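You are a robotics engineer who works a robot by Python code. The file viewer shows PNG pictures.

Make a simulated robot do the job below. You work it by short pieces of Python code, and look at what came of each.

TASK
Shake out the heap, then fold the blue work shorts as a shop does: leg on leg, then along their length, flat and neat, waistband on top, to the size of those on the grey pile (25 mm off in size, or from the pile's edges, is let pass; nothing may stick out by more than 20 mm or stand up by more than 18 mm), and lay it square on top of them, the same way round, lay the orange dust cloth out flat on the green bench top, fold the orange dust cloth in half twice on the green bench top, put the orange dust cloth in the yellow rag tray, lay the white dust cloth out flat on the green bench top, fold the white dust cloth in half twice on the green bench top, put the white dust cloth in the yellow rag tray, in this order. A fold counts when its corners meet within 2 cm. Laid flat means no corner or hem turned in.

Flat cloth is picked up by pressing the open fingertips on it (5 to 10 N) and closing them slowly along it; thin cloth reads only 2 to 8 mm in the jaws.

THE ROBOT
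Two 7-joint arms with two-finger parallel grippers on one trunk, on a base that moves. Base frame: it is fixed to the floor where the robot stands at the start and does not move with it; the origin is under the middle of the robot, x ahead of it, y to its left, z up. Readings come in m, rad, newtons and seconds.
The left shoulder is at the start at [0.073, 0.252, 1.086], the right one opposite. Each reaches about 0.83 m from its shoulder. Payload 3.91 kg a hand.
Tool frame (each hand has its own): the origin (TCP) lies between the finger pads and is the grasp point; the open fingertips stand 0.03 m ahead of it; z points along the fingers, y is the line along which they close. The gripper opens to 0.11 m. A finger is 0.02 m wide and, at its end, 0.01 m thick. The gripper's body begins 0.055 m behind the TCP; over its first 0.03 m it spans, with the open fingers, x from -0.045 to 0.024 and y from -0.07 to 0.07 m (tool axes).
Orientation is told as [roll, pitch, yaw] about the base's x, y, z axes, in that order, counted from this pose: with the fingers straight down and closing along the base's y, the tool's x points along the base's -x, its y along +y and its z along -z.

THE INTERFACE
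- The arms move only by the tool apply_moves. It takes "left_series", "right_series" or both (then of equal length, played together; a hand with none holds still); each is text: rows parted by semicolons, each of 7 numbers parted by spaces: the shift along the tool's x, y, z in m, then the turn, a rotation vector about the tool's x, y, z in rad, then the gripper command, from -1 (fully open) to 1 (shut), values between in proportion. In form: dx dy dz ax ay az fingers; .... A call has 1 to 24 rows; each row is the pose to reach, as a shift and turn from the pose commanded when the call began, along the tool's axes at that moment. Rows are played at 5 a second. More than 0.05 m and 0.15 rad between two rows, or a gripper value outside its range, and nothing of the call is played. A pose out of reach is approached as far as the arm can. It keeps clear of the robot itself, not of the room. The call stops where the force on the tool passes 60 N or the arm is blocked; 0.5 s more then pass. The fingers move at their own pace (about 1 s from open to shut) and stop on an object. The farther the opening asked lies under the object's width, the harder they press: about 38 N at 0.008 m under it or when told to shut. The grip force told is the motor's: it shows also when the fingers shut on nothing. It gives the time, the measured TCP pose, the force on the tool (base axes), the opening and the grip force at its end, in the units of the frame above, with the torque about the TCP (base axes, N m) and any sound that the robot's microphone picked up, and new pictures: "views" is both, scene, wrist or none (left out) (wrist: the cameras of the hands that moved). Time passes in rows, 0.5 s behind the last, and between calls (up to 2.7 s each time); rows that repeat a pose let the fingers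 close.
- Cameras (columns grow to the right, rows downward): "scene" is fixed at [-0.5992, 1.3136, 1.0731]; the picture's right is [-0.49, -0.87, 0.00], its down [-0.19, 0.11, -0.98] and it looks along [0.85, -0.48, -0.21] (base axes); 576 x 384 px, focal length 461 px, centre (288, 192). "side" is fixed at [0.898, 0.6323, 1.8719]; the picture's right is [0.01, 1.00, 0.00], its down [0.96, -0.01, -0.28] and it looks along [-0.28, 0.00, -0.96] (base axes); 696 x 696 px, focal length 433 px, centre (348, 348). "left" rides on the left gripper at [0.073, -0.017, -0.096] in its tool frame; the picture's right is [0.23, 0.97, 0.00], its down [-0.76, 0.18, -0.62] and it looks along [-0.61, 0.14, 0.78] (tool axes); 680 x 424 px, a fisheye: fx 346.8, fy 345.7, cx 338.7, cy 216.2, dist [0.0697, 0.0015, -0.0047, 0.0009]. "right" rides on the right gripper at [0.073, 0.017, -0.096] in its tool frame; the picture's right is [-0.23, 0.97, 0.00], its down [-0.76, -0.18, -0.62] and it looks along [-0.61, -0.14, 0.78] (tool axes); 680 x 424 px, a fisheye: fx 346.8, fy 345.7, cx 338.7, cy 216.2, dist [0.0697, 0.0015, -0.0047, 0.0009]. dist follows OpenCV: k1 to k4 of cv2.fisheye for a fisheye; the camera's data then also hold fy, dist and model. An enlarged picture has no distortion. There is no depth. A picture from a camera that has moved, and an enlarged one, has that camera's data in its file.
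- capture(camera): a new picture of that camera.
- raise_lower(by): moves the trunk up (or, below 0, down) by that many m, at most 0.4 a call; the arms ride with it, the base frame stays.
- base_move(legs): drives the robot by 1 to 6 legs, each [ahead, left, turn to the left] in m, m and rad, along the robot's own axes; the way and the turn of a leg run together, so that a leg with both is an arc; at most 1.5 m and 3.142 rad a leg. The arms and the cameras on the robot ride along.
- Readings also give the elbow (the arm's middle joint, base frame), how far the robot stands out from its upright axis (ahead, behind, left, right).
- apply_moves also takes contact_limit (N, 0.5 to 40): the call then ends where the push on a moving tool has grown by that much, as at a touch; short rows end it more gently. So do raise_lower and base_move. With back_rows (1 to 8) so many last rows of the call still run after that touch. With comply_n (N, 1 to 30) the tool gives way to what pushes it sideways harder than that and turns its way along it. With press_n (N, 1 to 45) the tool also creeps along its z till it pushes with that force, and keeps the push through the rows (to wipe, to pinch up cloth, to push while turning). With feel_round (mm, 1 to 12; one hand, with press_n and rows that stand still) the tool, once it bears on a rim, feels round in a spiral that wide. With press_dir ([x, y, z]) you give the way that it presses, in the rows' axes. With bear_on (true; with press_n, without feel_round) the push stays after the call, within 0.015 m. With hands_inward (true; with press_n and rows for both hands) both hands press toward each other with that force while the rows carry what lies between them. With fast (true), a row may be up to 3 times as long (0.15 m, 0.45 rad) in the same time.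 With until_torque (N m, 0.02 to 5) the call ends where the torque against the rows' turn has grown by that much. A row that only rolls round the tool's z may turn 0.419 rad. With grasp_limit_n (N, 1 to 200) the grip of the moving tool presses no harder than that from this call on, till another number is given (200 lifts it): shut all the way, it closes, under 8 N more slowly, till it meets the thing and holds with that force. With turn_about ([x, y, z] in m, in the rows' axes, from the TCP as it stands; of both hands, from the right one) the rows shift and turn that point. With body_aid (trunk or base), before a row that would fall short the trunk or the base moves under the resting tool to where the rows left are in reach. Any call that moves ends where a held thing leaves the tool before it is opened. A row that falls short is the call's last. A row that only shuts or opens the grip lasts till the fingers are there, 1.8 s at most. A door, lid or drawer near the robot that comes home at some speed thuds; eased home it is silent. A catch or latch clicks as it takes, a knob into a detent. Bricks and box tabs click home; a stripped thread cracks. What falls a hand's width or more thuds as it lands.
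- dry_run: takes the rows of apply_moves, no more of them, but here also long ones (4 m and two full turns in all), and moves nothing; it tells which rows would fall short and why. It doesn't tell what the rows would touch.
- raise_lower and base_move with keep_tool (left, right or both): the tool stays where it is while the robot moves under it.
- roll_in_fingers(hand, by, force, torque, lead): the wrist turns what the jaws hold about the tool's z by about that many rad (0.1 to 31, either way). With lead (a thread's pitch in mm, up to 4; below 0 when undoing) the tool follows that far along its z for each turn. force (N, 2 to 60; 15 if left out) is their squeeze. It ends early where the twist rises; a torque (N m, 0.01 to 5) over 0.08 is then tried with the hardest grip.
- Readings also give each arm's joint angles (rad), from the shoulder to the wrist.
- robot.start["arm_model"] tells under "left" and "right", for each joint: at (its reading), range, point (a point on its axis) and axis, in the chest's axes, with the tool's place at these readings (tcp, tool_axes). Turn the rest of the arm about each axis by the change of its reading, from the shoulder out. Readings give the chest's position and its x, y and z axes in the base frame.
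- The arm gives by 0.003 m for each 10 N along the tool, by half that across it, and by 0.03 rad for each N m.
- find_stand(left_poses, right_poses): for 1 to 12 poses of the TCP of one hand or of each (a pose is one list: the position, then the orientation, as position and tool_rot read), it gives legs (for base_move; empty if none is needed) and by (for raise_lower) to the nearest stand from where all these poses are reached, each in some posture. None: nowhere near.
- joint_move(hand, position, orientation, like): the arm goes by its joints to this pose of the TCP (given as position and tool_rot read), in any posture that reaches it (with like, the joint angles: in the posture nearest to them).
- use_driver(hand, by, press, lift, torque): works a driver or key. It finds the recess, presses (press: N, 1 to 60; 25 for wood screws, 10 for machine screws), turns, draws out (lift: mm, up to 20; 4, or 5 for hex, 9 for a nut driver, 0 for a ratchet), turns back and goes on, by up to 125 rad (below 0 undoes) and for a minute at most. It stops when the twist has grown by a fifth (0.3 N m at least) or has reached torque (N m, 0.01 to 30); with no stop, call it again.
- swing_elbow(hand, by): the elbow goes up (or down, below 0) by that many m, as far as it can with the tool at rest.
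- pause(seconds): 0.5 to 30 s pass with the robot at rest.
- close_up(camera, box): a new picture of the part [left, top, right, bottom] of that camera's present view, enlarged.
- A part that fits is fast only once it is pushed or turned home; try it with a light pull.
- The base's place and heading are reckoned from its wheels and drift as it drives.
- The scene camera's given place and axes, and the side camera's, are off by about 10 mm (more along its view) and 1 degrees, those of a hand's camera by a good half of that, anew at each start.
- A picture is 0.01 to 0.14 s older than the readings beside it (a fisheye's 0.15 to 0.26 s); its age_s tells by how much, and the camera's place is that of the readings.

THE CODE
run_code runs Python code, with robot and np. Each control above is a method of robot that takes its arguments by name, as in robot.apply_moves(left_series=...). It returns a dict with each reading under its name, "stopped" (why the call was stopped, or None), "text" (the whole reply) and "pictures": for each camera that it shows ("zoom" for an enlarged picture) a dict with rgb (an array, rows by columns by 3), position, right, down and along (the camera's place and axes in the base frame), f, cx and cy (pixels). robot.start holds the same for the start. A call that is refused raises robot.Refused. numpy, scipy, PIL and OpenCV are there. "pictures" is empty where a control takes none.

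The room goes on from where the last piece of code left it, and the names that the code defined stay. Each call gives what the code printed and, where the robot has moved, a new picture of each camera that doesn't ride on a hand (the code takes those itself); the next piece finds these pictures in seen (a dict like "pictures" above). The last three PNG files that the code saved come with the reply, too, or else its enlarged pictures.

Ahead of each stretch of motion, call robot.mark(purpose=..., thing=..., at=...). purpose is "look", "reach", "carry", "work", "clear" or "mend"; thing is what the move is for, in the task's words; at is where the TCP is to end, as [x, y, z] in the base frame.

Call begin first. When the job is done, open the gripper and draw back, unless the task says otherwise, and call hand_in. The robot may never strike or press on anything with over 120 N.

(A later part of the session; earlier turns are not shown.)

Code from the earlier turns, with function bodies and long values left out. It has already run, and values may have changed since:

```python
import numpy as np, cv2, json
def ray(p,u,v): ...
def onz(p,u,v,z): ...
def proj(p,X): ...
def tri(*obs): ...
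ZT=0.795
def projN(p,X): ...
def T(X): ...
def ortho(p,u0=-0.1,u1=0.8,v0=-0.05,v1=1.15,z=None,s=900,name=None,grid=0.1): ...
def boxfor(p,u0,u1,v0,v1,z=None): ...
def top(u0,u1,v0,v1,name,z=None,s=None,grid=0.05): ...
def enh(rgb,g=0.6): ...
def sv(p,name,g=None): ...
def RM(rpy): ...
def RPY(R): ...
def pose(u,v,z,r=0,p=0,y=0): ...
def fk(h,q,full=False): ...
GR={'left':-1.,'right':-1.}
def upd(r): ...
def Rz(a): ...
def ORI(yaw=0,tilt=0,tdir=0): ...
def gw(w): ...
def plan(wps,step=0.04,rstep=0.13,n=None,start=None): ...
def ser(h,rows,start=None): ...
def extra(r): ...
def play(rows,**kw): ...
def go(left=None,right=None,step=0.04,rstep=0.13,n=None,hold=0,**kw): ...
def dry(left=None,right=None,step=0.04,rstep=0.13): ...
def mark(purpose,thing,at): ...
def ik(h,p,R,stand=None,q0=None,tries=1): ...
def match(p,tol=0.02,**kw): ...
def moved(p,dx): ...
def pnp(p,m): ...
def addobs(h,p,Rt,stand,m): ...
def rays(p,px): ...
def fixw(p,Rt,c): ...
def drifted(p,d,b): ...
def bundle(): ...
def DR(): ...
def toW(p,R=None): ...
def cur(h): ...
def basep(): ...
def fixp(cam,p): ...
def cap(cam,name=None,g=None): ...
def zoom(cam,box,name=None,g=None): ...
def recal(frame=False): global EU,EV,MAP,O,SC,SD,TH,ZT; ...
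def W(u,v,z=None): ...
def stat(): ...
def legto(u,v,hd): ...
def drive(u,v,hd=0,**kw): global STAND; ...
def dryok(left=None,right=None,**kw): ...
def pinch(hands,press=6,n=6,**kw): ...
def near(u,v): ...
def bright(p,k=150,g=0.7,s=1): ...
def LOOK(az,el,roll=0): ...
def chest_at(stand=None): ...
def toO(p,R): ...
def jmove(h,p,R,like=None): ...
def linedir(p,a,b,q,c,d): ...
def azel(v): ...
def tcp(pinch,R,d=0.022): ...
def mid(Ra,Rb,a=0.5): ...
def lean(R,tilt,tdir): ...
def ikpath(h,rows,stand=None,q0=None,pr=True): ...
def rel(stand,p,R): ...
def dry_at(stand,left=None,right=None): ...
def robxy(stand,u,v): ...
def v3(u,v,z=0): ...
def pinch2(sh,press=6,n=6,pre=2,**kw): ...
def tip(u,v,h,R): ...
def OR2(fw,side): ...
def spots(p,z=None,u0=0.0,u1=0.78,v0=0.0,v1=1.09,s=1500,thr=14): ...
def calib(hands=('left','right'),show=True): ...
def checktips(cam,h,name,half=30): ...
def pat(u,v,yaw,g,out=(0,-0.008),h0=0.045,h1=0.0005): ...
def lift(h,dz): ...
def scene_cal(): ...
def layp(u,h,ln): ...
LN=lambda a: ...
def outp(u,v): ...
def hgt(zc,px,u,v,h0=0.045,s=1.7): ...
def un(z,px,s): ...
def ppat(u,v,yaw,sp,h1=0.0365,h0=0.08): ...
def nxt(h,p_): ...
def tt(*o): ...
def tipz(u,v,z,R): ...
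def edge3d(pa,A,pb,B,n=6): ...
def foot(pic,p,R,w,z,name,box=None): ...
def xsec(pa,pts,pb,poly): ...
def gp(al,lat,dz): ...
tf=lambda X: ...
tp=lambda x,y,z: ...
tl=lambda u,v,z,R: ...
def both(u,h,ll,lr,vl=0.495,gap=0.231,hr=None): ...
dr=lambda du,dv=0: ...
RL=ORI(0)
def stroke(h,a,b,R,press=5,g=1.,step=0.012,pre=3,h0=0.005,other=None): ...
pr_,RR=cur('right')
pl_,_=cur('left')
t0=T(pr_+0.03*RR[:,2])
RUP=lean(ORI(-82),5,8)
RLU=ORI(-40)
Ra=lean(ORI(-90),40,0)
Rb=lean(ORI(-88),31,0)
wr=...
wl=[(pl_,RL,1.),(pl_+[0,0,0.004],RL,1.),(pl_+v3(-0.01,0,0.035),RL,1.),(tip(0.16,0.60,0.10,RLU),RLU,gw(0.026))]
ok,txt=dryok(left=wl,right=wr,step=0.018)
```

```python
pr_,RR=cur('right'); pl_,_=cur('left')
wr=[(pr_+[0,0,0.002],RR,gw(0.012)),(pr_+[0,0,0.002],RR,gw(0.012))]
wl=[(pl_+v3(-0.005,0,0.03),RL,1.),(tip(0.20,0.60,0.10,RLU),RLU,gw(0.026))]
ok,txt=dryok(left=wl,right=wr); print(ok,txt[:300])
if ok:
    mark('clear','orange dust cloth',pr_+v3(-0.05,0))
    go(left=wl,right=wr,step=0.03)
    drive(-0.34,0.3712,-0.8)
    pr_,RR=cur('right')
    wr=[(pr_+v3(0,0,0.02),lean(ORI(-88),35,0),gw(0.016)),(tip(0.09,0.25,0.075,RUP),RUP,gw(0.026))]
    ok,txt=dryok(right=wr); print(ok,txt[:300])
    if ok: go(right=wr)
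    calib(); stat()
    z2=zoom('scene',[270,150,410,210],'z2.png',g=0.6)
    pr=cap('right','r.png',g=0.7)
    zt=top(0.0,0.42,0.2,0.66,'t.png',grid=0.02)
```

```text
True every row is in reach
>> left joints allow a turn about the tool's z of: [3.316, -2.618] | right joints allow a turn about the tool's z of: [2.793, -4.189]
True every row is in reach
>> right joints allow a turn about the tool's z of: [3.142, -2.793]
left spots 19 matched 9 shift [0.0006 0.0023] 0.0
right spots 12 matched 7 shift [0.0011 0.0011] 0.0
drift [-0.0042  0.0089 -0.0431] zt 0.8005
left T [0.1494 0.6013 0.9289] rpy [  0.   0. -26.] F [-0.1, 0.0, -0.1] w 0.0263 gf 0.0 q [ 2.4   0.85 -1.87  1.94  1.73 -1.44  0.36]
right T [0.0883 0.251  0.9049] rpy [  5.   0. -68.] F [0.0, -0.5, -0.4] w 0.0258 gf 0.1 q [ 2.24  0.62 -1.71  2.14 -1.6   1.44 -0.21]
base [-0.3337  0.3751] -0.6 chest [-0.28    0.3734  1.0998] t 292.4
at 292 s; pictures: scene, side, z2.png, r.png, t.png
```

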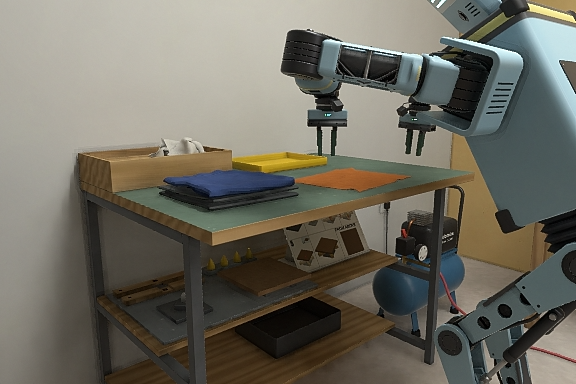

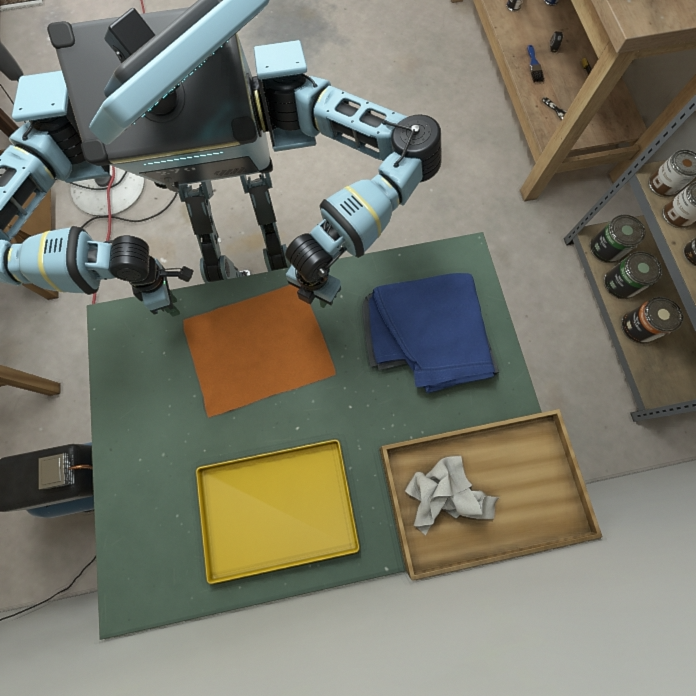

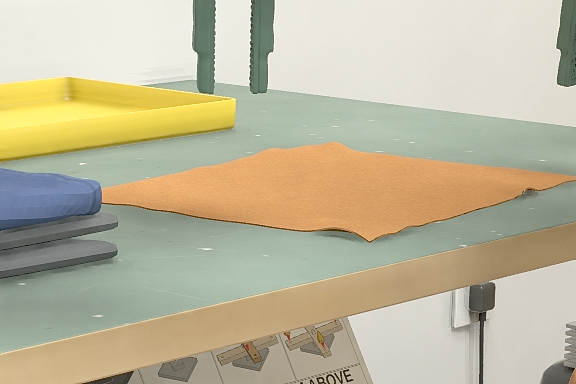

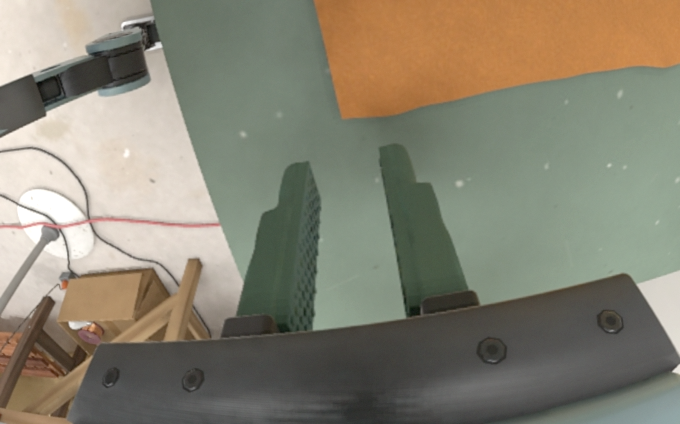

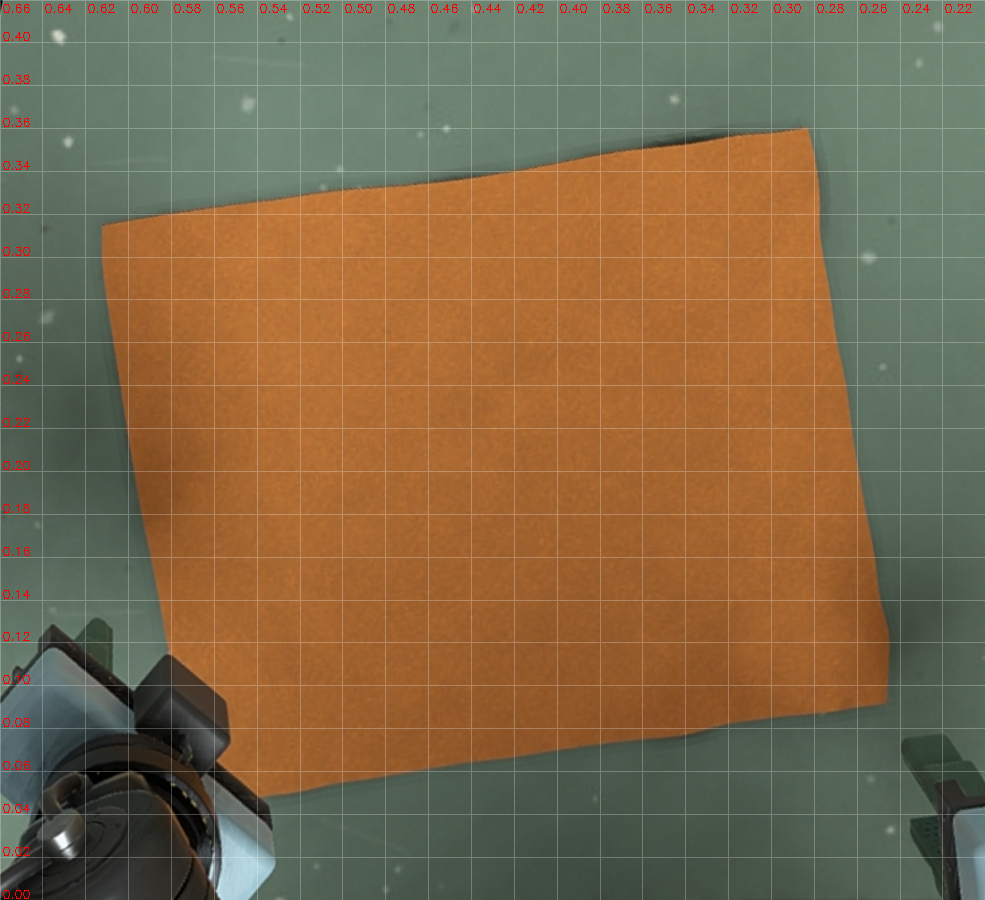

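```python
CO=dict(nr=np.array([0.092,0.246]),fr=np.array([0.360,0.283]),fl=np.array([0.315,0.612]),nl=np.array([0.044,0.571]))
ang=8.2; e1=np.array([np.cos(np.radians(ang)),np.sin(np.radians(ang))]); e2=np.array([-e1[1],e1[0]])
RF=ORI(-90+ang)
pL=CO['nl']+0.020*e1-0.014*e2; pR=CO['nr']+0.020*e1+0.014*e2
wl=[(tip(*pL,0.035,RF),RF,gw(0.026))]; wr=[(tip(*pR,0.035,RF),RF,gw(0.026))]
ok,txt=dryok(left=wl+[(tip(*(pL+0.25*e1),0.01,RF),RF,1)],right=wr+[(tip(*(pR+0.25*e1),0.01,RF),RF,1)]); print(ok,txt[:300])
ok,txt=dryok(left=wl,right=wr)
if ok:
    mark('reach','orange dust cloth',tip(*pL,0.002,RF))
    go(left=wl,right=wr,hold=1); stat()
    for h in ('left','right'):
        z=zoom(h,[220,30,460,230]); p,R=cur(h); foot(z,p,R,0.026,ZT+0.002,h+'.png'); globals()['z'+h[0]]=z
```

```text
False right hand would fall short: row 17 (row 17: the arm is stretched; short by 0.009 m and 0.0 rad; the last pose is in reach with the trunk moved by -0.05 m; with body_aid the robot looks for a place from which the rows are in reach)
>> left joints allow a turn about the tool's z of: [2.967, -2.967] | right joints allow a turn about the tool's z of: [3.316, -2.618]
left T [0.0655 0.5616 0.8637] rpy [  0.   0. -68.] F [-0.2, -0.2, 0.8] w 0.0263 gf 0.1 q [ 2.3   0.83 -1.92  2.24  1.55 -1.33 -0.04]
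right T [0.1081 0.2619 0.8654] rpy [ -0.  -0. -68.] F [0.3, -0.7, -0.2] w 0.0258 gf 0.0 q [ 2.16  0.55 -1.74  1.97 -1.58  1.42 -0.3 ]
base [-0.3337  0.375 ] -0.6 chest [-0.2799  0.3733  1.0994] t 294.2
at 294 s; pictures: scene, side, left.png, right.png
```

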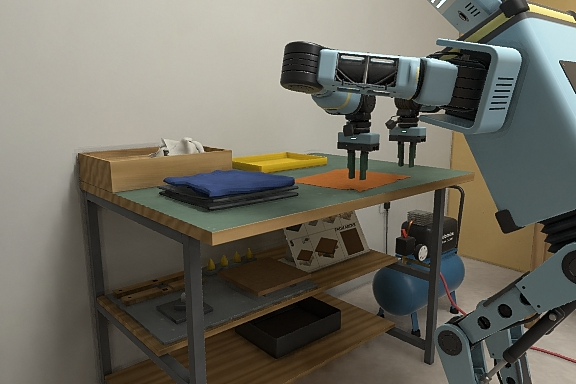

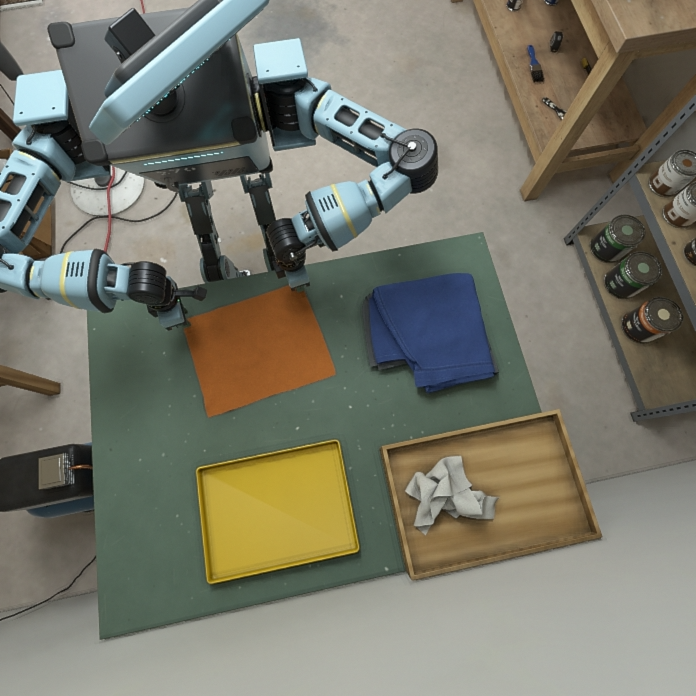

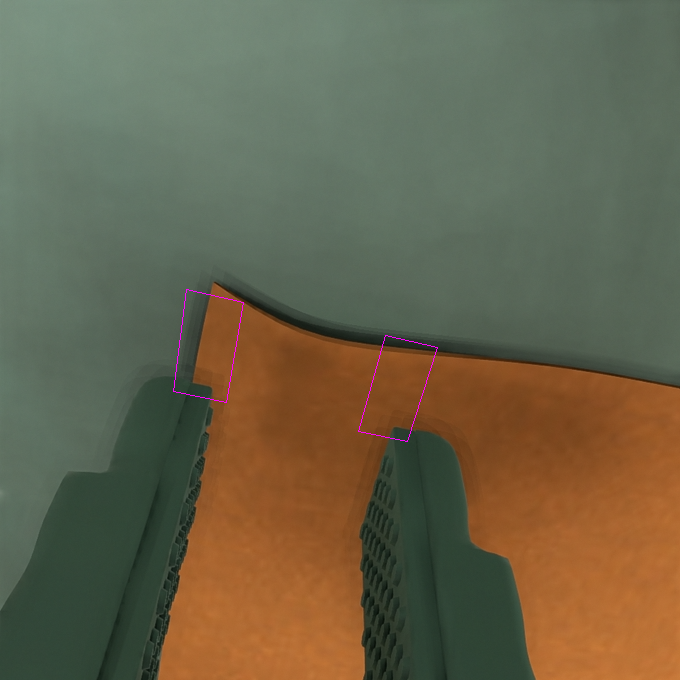

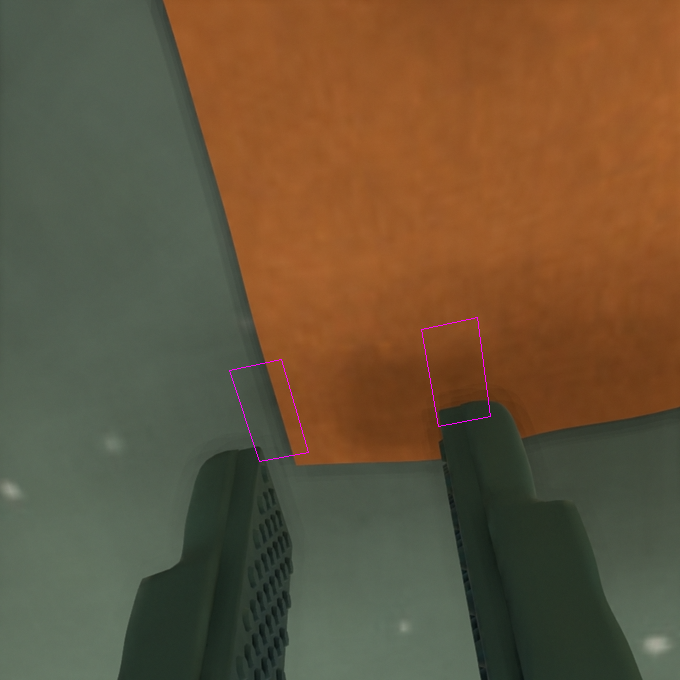

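```python
def ridge(pts,R,shift,press=7,n=6,pre=3,post=3,h0=0.005):
    rows={}
    for h,q in pts.items():
        g0=GR[h]; Rh=R[h] if isinstance(R,dict) else R; sh=np.array(shift[h] if isinstance(shift,dict) else shift)
        rows[h]=[(tip(*q,h0,Rh),Rh,g0)]*pre+[(tip(*(q+sh*a),h0,Rh),Rh,g0+(1-g0)*a) for a in np.linspace(0,1,n+1)[1:]]+[(tip(*(q+sh),h0,Rh),Rh,1.)]*post
    return play(rows,press_n=press)
pL=T(cur('left')[0])[:2]-0.003*e2; pR=T(cur('right')[0])[:2]+0.0042*e1+0.001*e2
go(left=[(tip(*pL,0.007,RF),RF,None)],right=[(tip(*pR,0.007,RF),RF,None)],step=0.015)
r=ridge({'left':pL,'right':pR},RF,0.012*e1); stat()
for h in ('left','right'): zoom(h,[220,60,460,260],h+'.png',g=0.7)
```

```text
>> left joints allow a turn about the tool's z of: [2.967, -2.967] | right joints allow a turn about the tool's z of: [3.316, -2.618]
>> left joints allow a turn about the tool's z of: [2.967, -2.967] | right joints allow a turn about the tool's z of: [3.316, -2.618]
left T [0.0774 0.5591 0.8323] rpy [ -0.  -0. -68.] F [-1.0, 0.6, 7.7] w 0.0 gf 29.5 q [ 2.22  0.81 -1.95  2.17  1.47 -1.28 -0.06]
right T [0.1224 0.2653 0.8326] rpy [  0.  -0. -68.] F [-0.8, -1.1, 7.1] w 0.0 gf 29.4 q [ 2.09  0.52 -1.78  1.89 -1.64  1.37 -0.34]
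base [-0.3337  0.3751] -0.6 chest [-0.2839  0.3721  1.1038] t 297.6
at 298 s; pictures: scene, side, left.png, right.png
```

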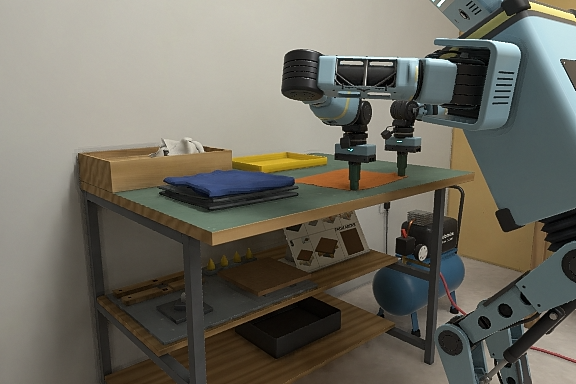

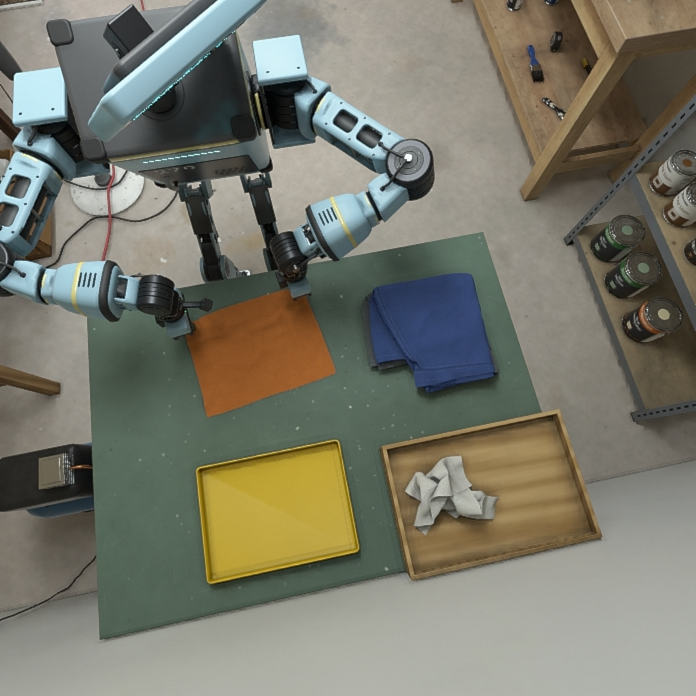

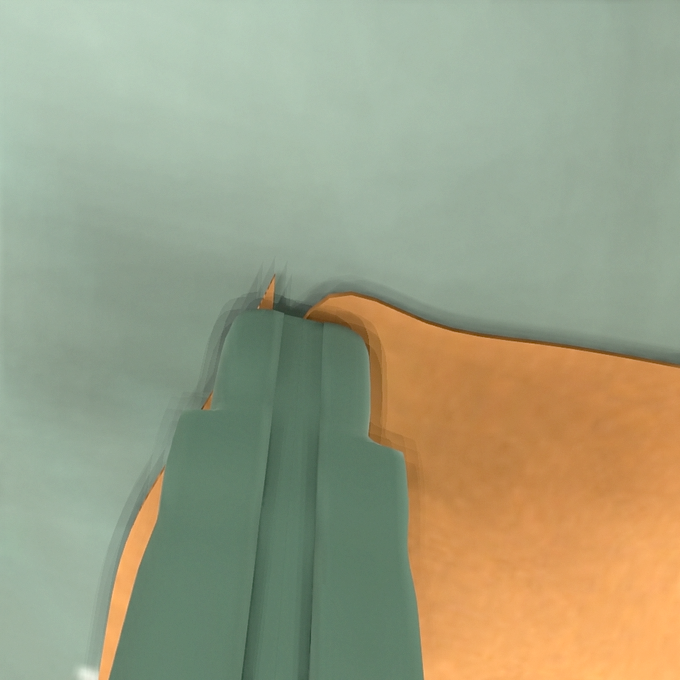

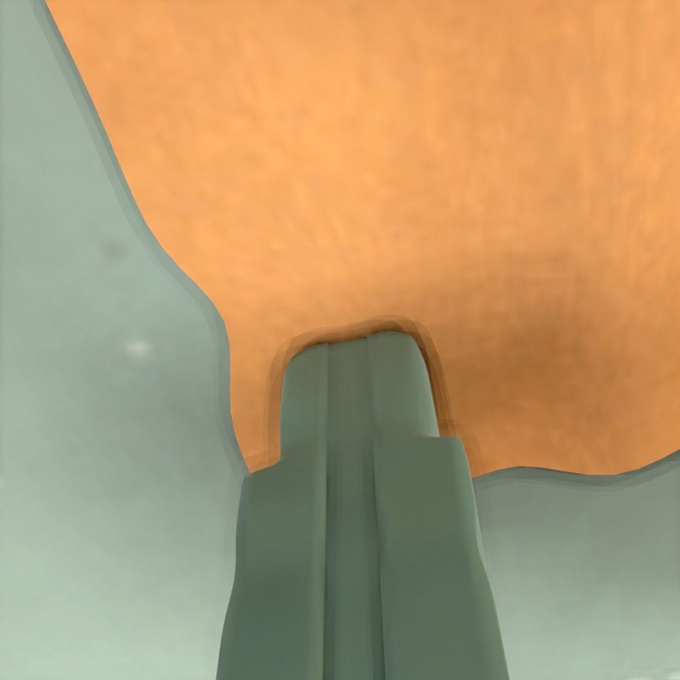

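```python
qL=T(cur('left')[0])[:2]; qR=T(cur('right')[0])[:2]
mark('mend','orange dust cloth',tip(*(qL-0.018*e1),0.002,RF))
rows={h:[(tip(*(q-0.019*a*e1),0.002,RF),RF,1.) for a in (0.33,0.66,1,1)] for h,q in (('left',qL),('right',qR))}
play(rows,press_n=5)
mL=(CO['nl']+CO['fl'])/2-0.022*e2; mR=(CO['nr']+CO['fr'])/2+0.022*e2
mark('reach','orange dust cloth',tip(*mL,0.002,RF))
go(left=[(tip(*(qL-0.017*e1),0.025,RF),RF,1.),(tip(*mL,0.05,RF),RF,gw(0.046))],right=[(tip(*(qR-0.017*e1),0.025,RF),RF,1.),(tip(*mR,0.05,RF),RF,gw(0.046))],step=0.025,hold=1); stat()
zt=top(0.0,0.42,0.2,0.66,'t.png',grid=0.02)
pl=cap('left','l.png',g=0.7); pr=cap('right','r.png',g=0.7)
```

```text
>> left joints allow a turn about the tool's z of: [2.967, -2.967] | right joints allow a turn about the tool's z of: [3.316, -2.618]
>> left joints allow a turn about the tool's z of: [2.618, -3.316] | right joints allow a turn about the tool's z of: [3.665, -2.269]
left T [0.1817 0.5686 0.8781] rpy [ -0.   0. -68.] F [-0.6, 0.3, 0.0] w 0.0465 gf 0.1 q [ 2.26  0.72 -1.85  1.79  1.66 -1.38 -0.37]
right T [0.2223 0.2869 0.8765] rpy [ -0.  -0. -68.] F [0.0, -0.5, -0.1] w 0.0458 gf 0.2 q [ 2.14  0.34 -1.72  1.45 -1.51  1.45 -0.63]
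base [-0.3338  0.3751] -0.6 chest [-0.2822  0.3726  1.1018] t 300.7
at 301 s; pictures: scene, side, t.png, l.png, r.png
```

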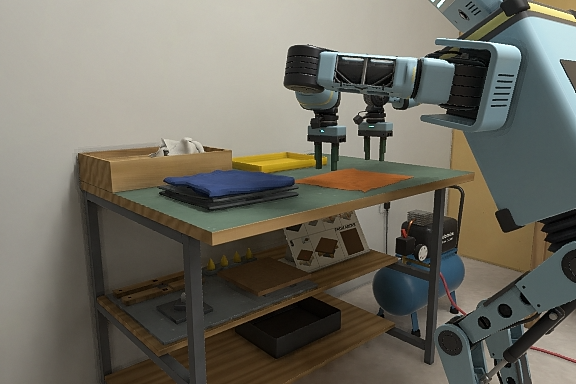

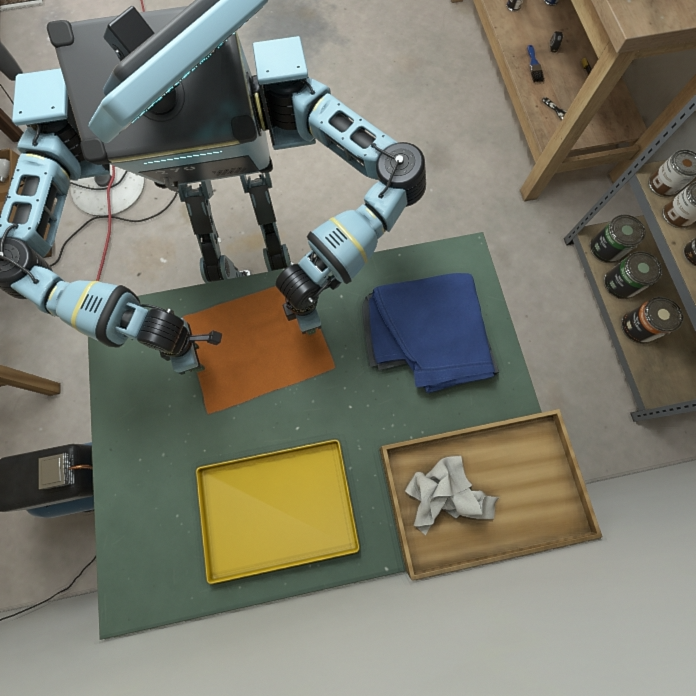

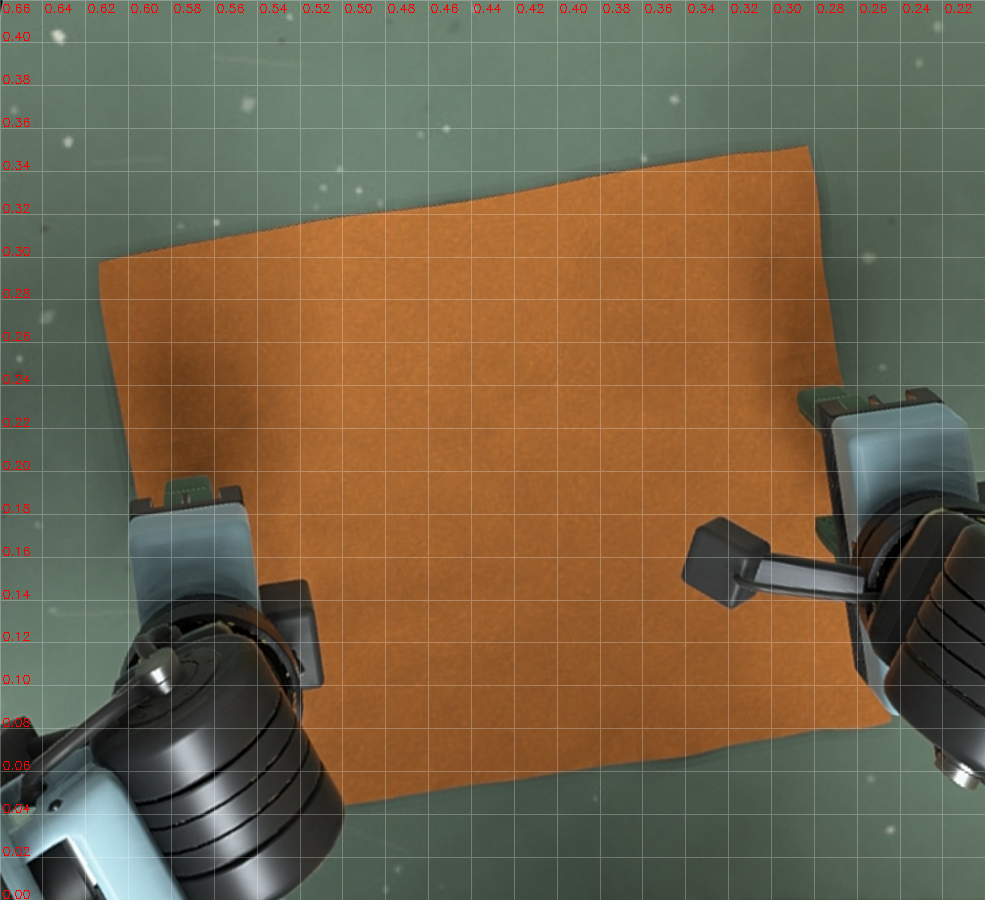

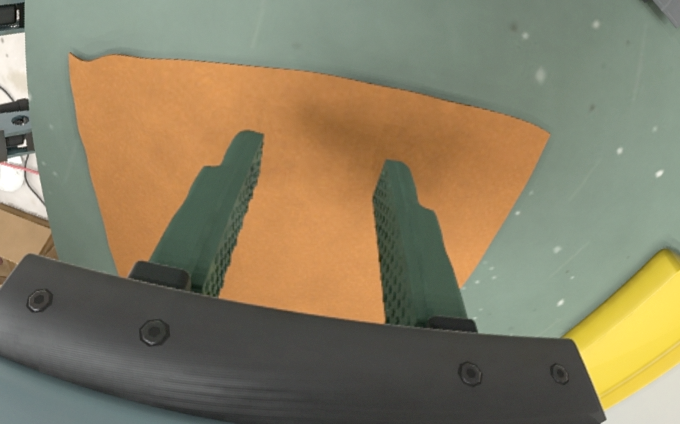

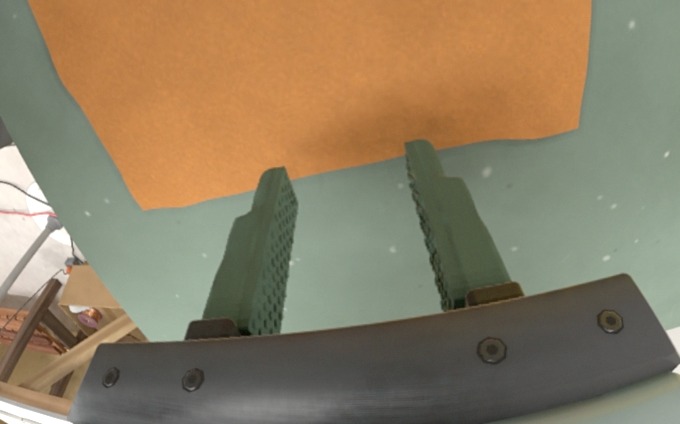

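```python
zc=ZT+0.002
nl=T(onz(pl,69,54,zc))[:2]; fl=T(onz(pl,550,133,zc))[:2]; nr=T(onz(pr,142,210,zc))[:2]; fr=T(onz(pr,580,128,zc))[:2]
print(nl,fl,np.linalg.norm(fl-nl),nr,fr,np.linalg.norm(fr-nr))
print((nl+fl)/2,(nr+fr)/2, np.degrees(np.arctan2(*(fl-nl)[::-1])),np.degrees(np.arctan2(*(fr-nr)[::-1])))
```

```text
[0.0336 0.5641] [0.2966 0.6144] 0.2678159759338561 [0.0839 0.2443] [0.3553 0.2833] 0.27416703150972427
[0.1651 0.5893] [0.2196 0.2638] 10.825524801082205 8.17881662831223
at 301 s; pictures: none, as the robot has not moved
```

```python
ang=9.7; e1=np.array([np.cos(np.radians(ang)),np.sin(np.radians(ang))]); e2=np.array([-e1[1],e1[0]]); RF=ORI(-90+ang)
mL=np.array([0.1635,0.589])-0.022*e2; mR=np.array([0.2196,0.2638])+0.022*e2
go(left=[(tip(*mL,0.007,RF),RF,None)],right=[(tip(*mR,0.007,RF),RF,None)],step=0.02)
r=ridge({'left':mL,'right':mR},RF,np.zeros(2),n=8); stat()
for h in ('left','right'): cap(h,h+'.png',g=0.7)
zt=top(0.0,0.42,0.2,0.66,'t.png',grid=0.02)
```

```text
>> left joints allow a turn about the tool's z of: [2.618, -3.316] | right joints allow a turn about the tool's z of: [3.665, -2.269]
>> left joints allow a turn about the tool's z of: [2.618, -3.142] | right joints allow a turn about the tool's z of: [3.665, -2.269]
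left T [0.1666 0.5677 0.8312] rpy [  0.  -0. -66.] F [0.5, 0.5, 7.3] w 0.0023 gf 38.2 q [ 2.17  0.72 -1.89  1.83  1.55 -1.29 -0.28]
right T [0.2165 0.2861 0.8317] rpy [  0.   0. -67.] F [-0.5, -0.1, 5.5] w 0.0027 gf 38.0 q [ 2.06  0.35 -1.75  1.46 -1.58  1.37 -0.64]
base [-0.3337  0.3751] -0.6 chest [-0.2843  0.3719  1.1066] t 305.4
at 305 s; pictures: scene, side, left.png, right.png, t.png
```

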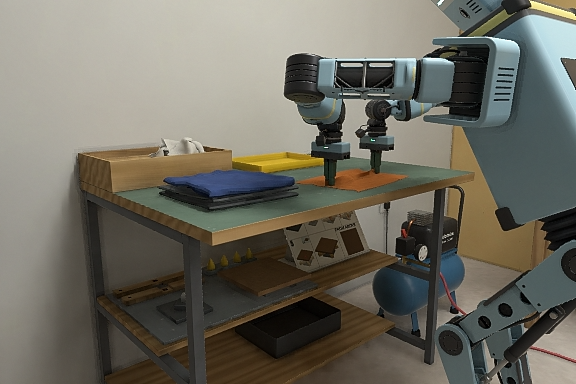

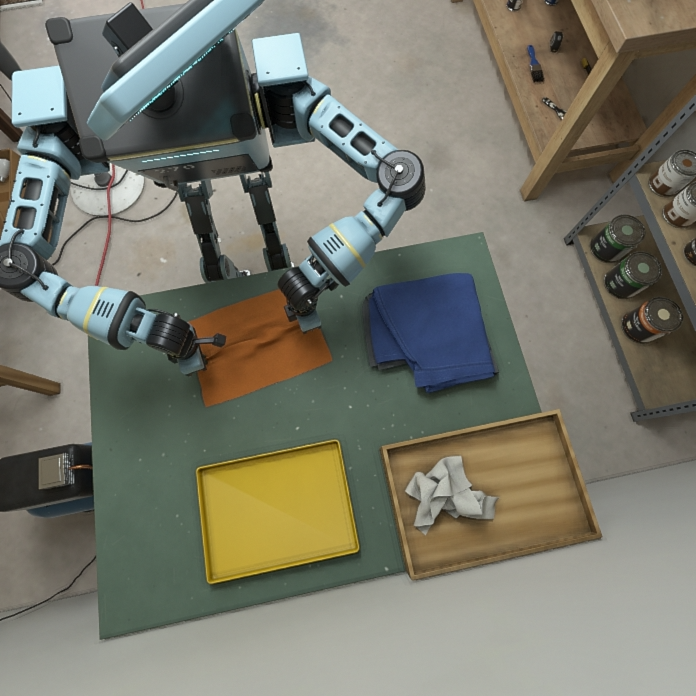

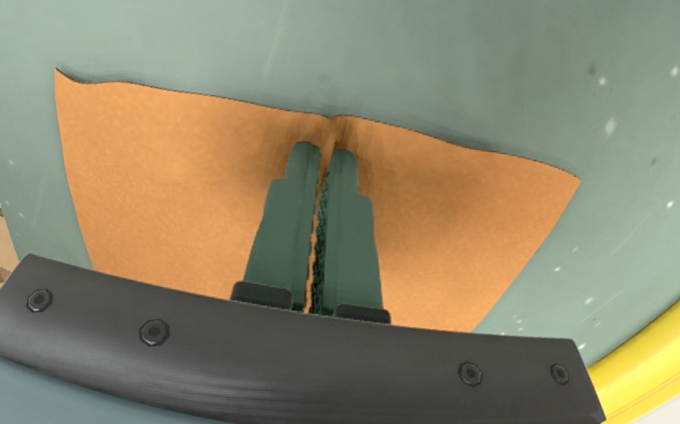

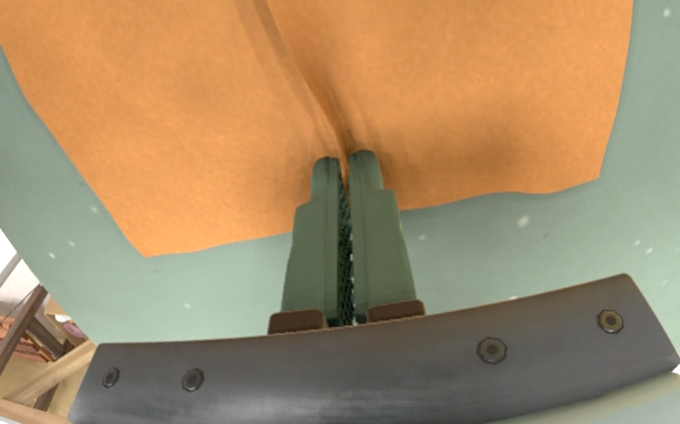

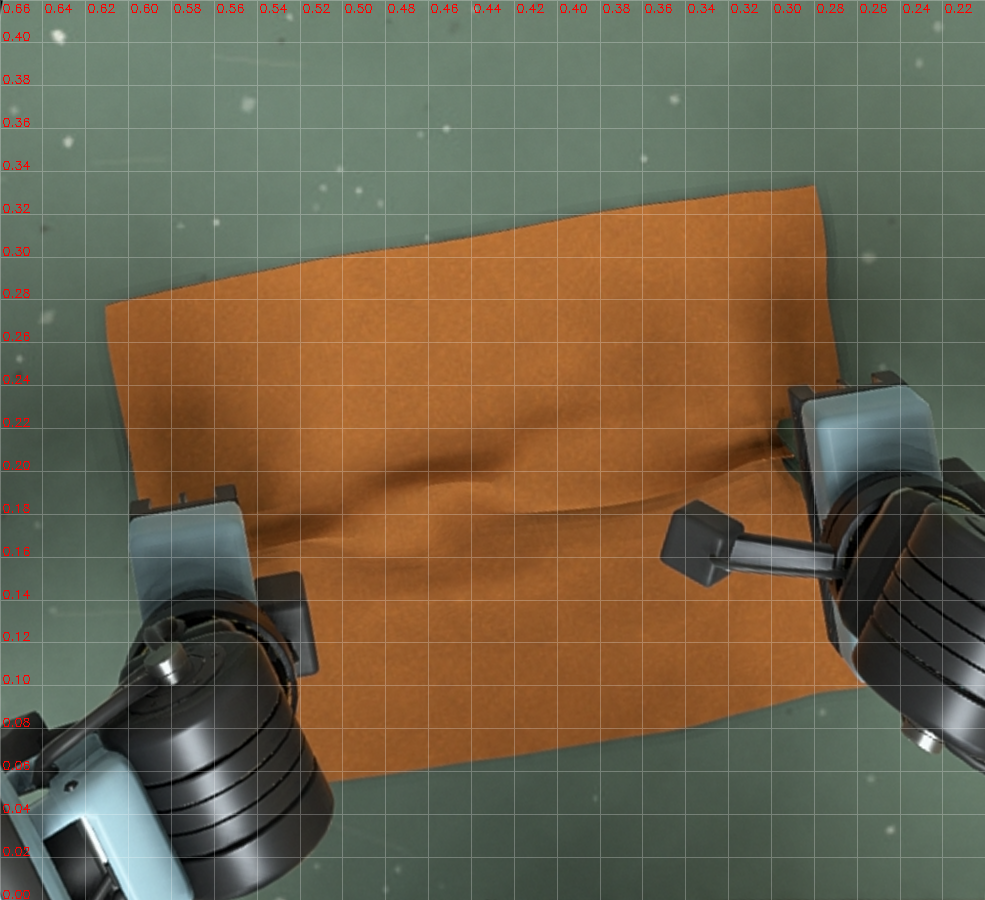

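```python
pl=cap('left'); pr=cap('right')
qL=T(cur('left')[0])[:2]; qR=T(cur('right')[0])[:2]; gap=np.linalg.norm(qL-qR); print(gap)
for n_,pp,px,q in (('nl',pl,(55,68),qL),('fl',pl,(581,180),qL),('nr',pr,(146,257),qR),('fr',pr,(600,178),qR)):
    print(n_,(T(onz(pp,*px,zc))[:2]-q)@e1)
c0=(qL+qR)/2
def two(c,h,a,ln,gap=gap):
    R=lean(ORI(-90+a),ln,a); f=np.array([-np.sin(np.radians(a)),np.cos(np.radians(a))])
    return (tip(*(np.array(c)+f*gap/2),h,R),R,1.),(tip(*(np.array(c)-f*gap/2),h,R),R,1.)
path=[two(c0,0.04,9.7,0),two(c0+[0.025,-0.003],0.10,8,5),two((0.29,0.415),0.15,3,20),two((0.345,0.41),0.145,0,30)]
wl=[a for a,b in path]; wr=[b for a,b in path]
ok,txt=dryok(left=wl,right=wr); print(ok,txt[:300])
if ok:
    mark('work','orange dust cloth',wl[-1][0])
    go(left=wl,right=wr,step=0.025); stat()
    z2=zoom('scene',[240,110,400,210],'z2.png',g=0.6)
    pl=cap('left','l.png',g=0.7); pr=cap('right','r.png',g=0.7)
```

```text
0.2860140730803293
nl -0.1142381795379325
fl 0.11591236613483977
nr -0.11346023925026903
fr 0.11644385747196725
True every row is in reach
>> left joints allow a turn about the tool's z of: [2.443, -3.665] | right joints allow a turn about the tool's z of: [4.014, -2.443]
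left T [0.3307 0.5523 0.9671] rpy [ 30.   0. -77.] F [-0.4, 0.1, 0.3] w 0.0023 gf 37.5 q [ 2.31  0.58 -1.78  1.52  1.31 -1.2  -0.55]
right T [0.3314 0.2682 0.9664] rpy [ 30.  -0. -76.] F [-0.1, 0.4, -0.7] w 0.0024 gf 37.5 q [ 2.25  0.37 -1.69  1.4  -1.87  1.27 -0.48]
base [-0.3337  0.3751] -0.6 chest [-0.2825  0.3731  1.1055] t 308.0
at 310 s; pictures: scene, side, z2.png, l.png, r.png
```

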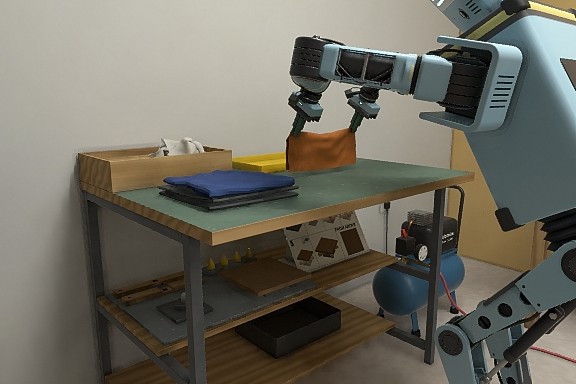

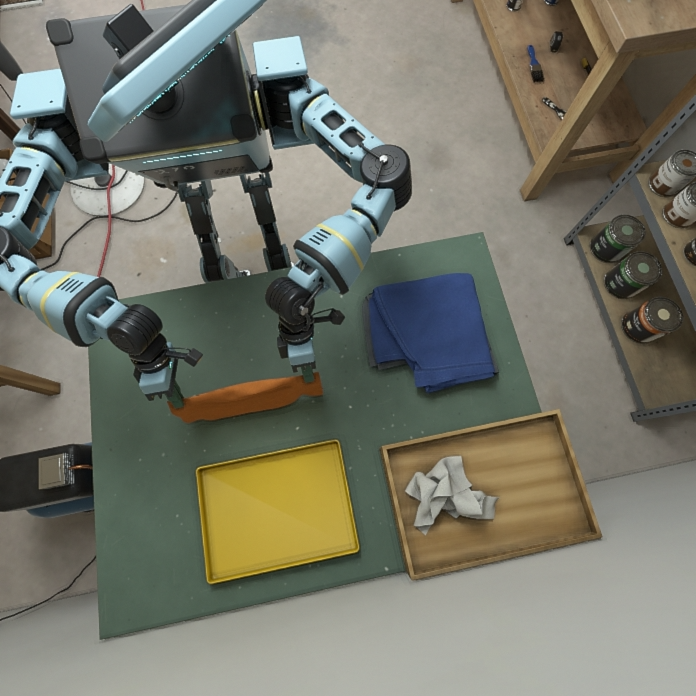

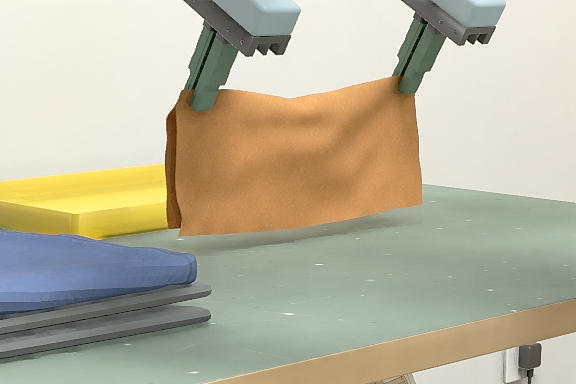

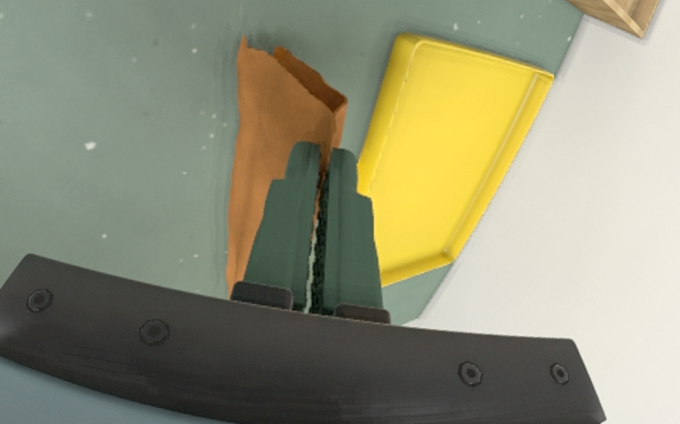

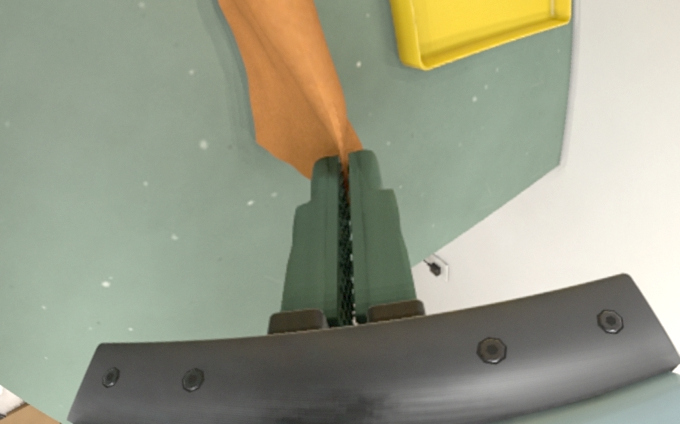

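```python
g2=gap+0.003
path=[two((0.332,0.41),0.125,0,32,g2),two((0.305,0.41),0.103,0,36,g2),two((0.245,0.41),0.058,0,42,g2),two((0.19,0.41),0.026,0,45,g2),two((0.16,0.41),0.014,0,45,g2)]
wl=[a for a,b in path]; wr=[b for a,b in path]
ok,txt=dryok(left=wl,right=wr); print(ok,txt[:300])
if ok:
    mark('work','orange dust cloth',wl[-1][0])
    go(left=wl,right=wr,step=0.022,hold=1); stat()
    z2=zoom('scene',[270,140,410,210],'z2.png',g=0.6)
    pl=cap('left','l.png',g=0.7); pr=cap('right')
    zt=top(0.06,0.40,0.2,0.62,'t.png',grid=0.02)
```

```text
True every row is in reach
>> left joints allow a turn about the tool's z of: [3.665, -4.538] | right joints allow a turn about the tool's z of: [3.142, -4.014]
left T [0.139  0.5546 0.8365] rpy [ 45.  -0. -76.] F [-0.5, -0.2, 0.3] w 0.0023 gf 38.1 q [ 2.08  0.82 -2.03  2.36  0.41 -1.38  0.26]
right T [0.1394 0.2644 0.837 ] rpy [ 45.   0. -76.] F [-1.0, 0.8, 0.2] w 0.0024 gf 38.0 q [ 2.05  0.53 -1.96  2.25 -2.65  1.49  0.34]
base [-0.3337  0.3751] -0.6 chest [-0.2817  0.3724  1.1028] t 313.4
at 313 s; pictures: scene, side, z2.png, l.png, t.png
```

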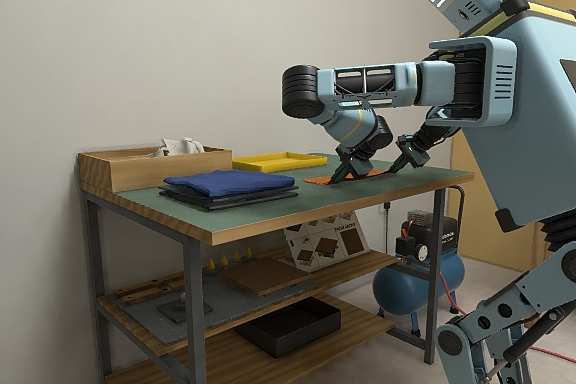

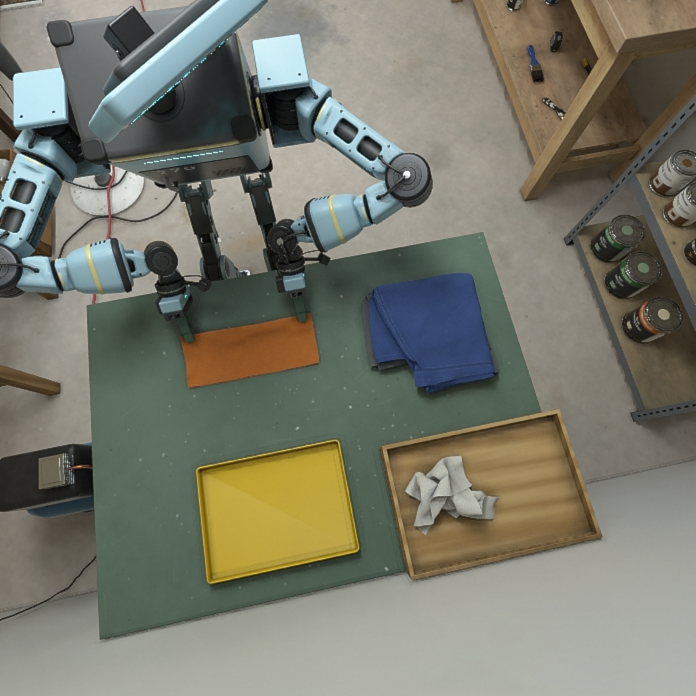

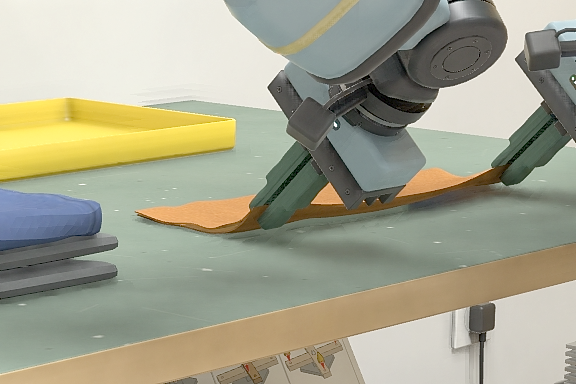

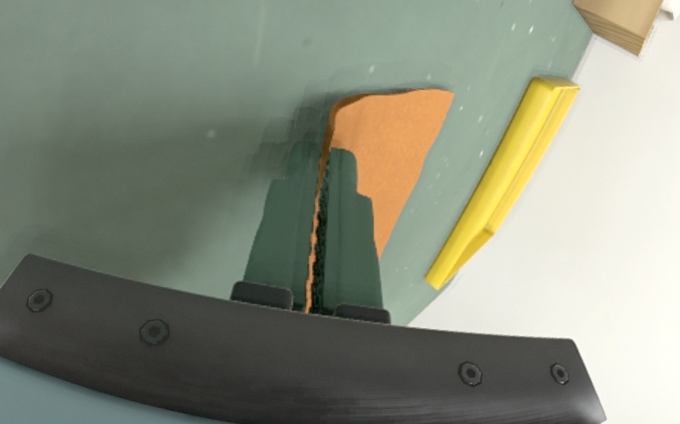

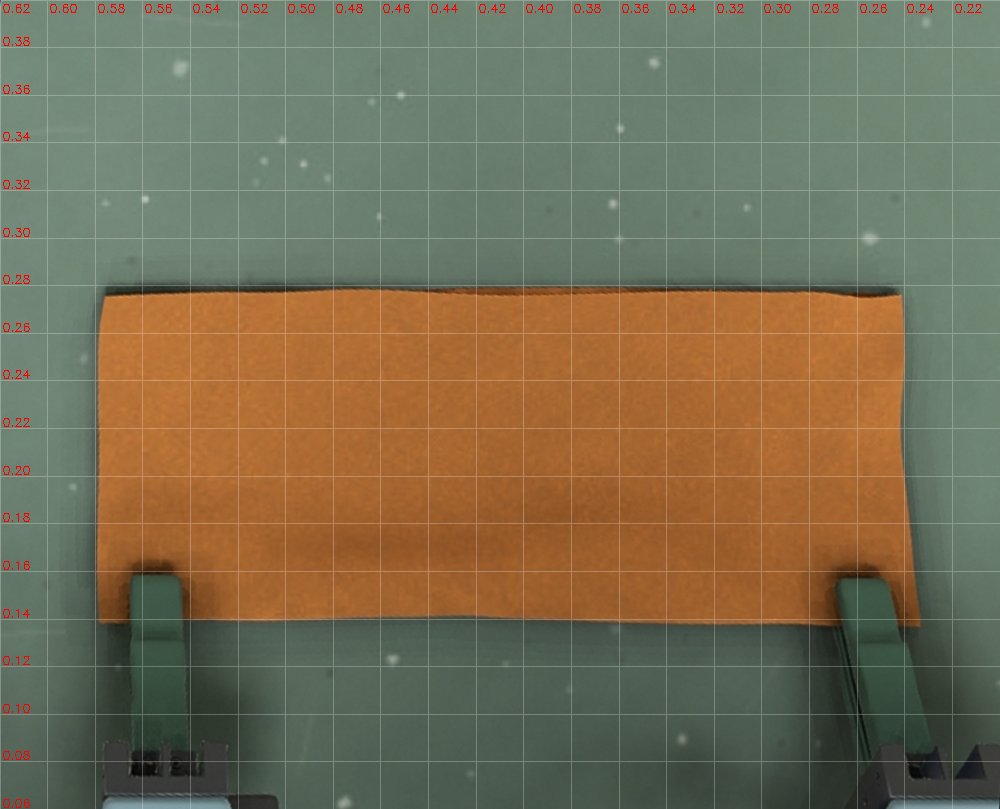

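```python
def letgo(h,back=0.028,ln2=34,a=0,w=0.013):
    p,R=cur(h); t=T(p+0.03*R[:,2]); f=np.array([np.cos(np.radians(a)),np.sin(np.radians(a))]); R2=lean(ORI(-90+a),ln2,a)
    return [(p+[0,0,0.002],R,gw(w)),(tipz(*(t[:2]-back*0.55*f),t[2]+0.003,R),R,gw(w+0.003)),(tipz(*(t[:2]-back*1.3*f),t[2]+0.012,R2),R2,gw(w+0.003))]
R2=ORI(0); m2=np.array([0.209,0.408])
wl=letgo('left')+[(tip(0.125,0.575,0.08,lean(ORI(-80),20,0)),lean(ORI(-80),20,0),gw(0.03)),(tip(0.16,0.63,0.17,lean(ORI(-60),12,0)),lean(ORI(-60),12,0),gw(0.03))]
wr=letgo('right')+[(tip(0.14,0.30,0.07,lean(ORI(-60),18,0)),lean(ORI(-60),18,0),gw(0.035)),(tip(*m2,0.055,R2),R2,gw(0.052))]
ok,txt=dryok(left=wl,right=wr); print(ok,txt[:300])
if ok:
    mark('clear','orange dust cloth',wr[2][0])
    go(left=wl[:3],right=wr[:3],step=0.014)
    zt=top(0.06,0.40,0.2,0.62,'t.png',grid=0.02)
    mark('reach','orange dust cloth',tip(*m2,0.004,R2))
    go(left=wl[3:],right=wr[3:],hold=1); stat()
    z2=zoom('scene',[270,140,410,210],'z2.png',g=0.6)
    pr=cap('right','r.png',g=0.7)
```

```text
True every row is in reach
>> left joints allow a turn about the tool's z of: [3.665, -4.538] | right joints allow a turn about the tool's z of: [3.491, -3.84]
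>> left joints allow a turn about the tool's z of: [2.967, -2.967] | right joints allow a turn about the tool's z of: [5.061, -1.047]
left T [0.154  0.6276 0.999 ] rpy [ 10.  -6. -47.] F [-0.9, -0.3, 0.0] w 0.0305 gf 0.0 q [ 2.47  0.98 -1.73  2.04  1.64 -1.51  0.01]
right T [0.2107 0.4067 0.885 ] rpy [ 0.  0. 14.] F [-0.5, -0.9, -0.5] w 0.0523 gf 0.1 q [ 2.17  0.02 -1.72  1.22 -1.45  1.45 -1.97]
base [-0.3337  0.375 ] -0.6 chest [-0.2808  0.3728  1.1018] t 317.9
at 318 s; pictures: scene, side, t.png, z2.png, r.png
```

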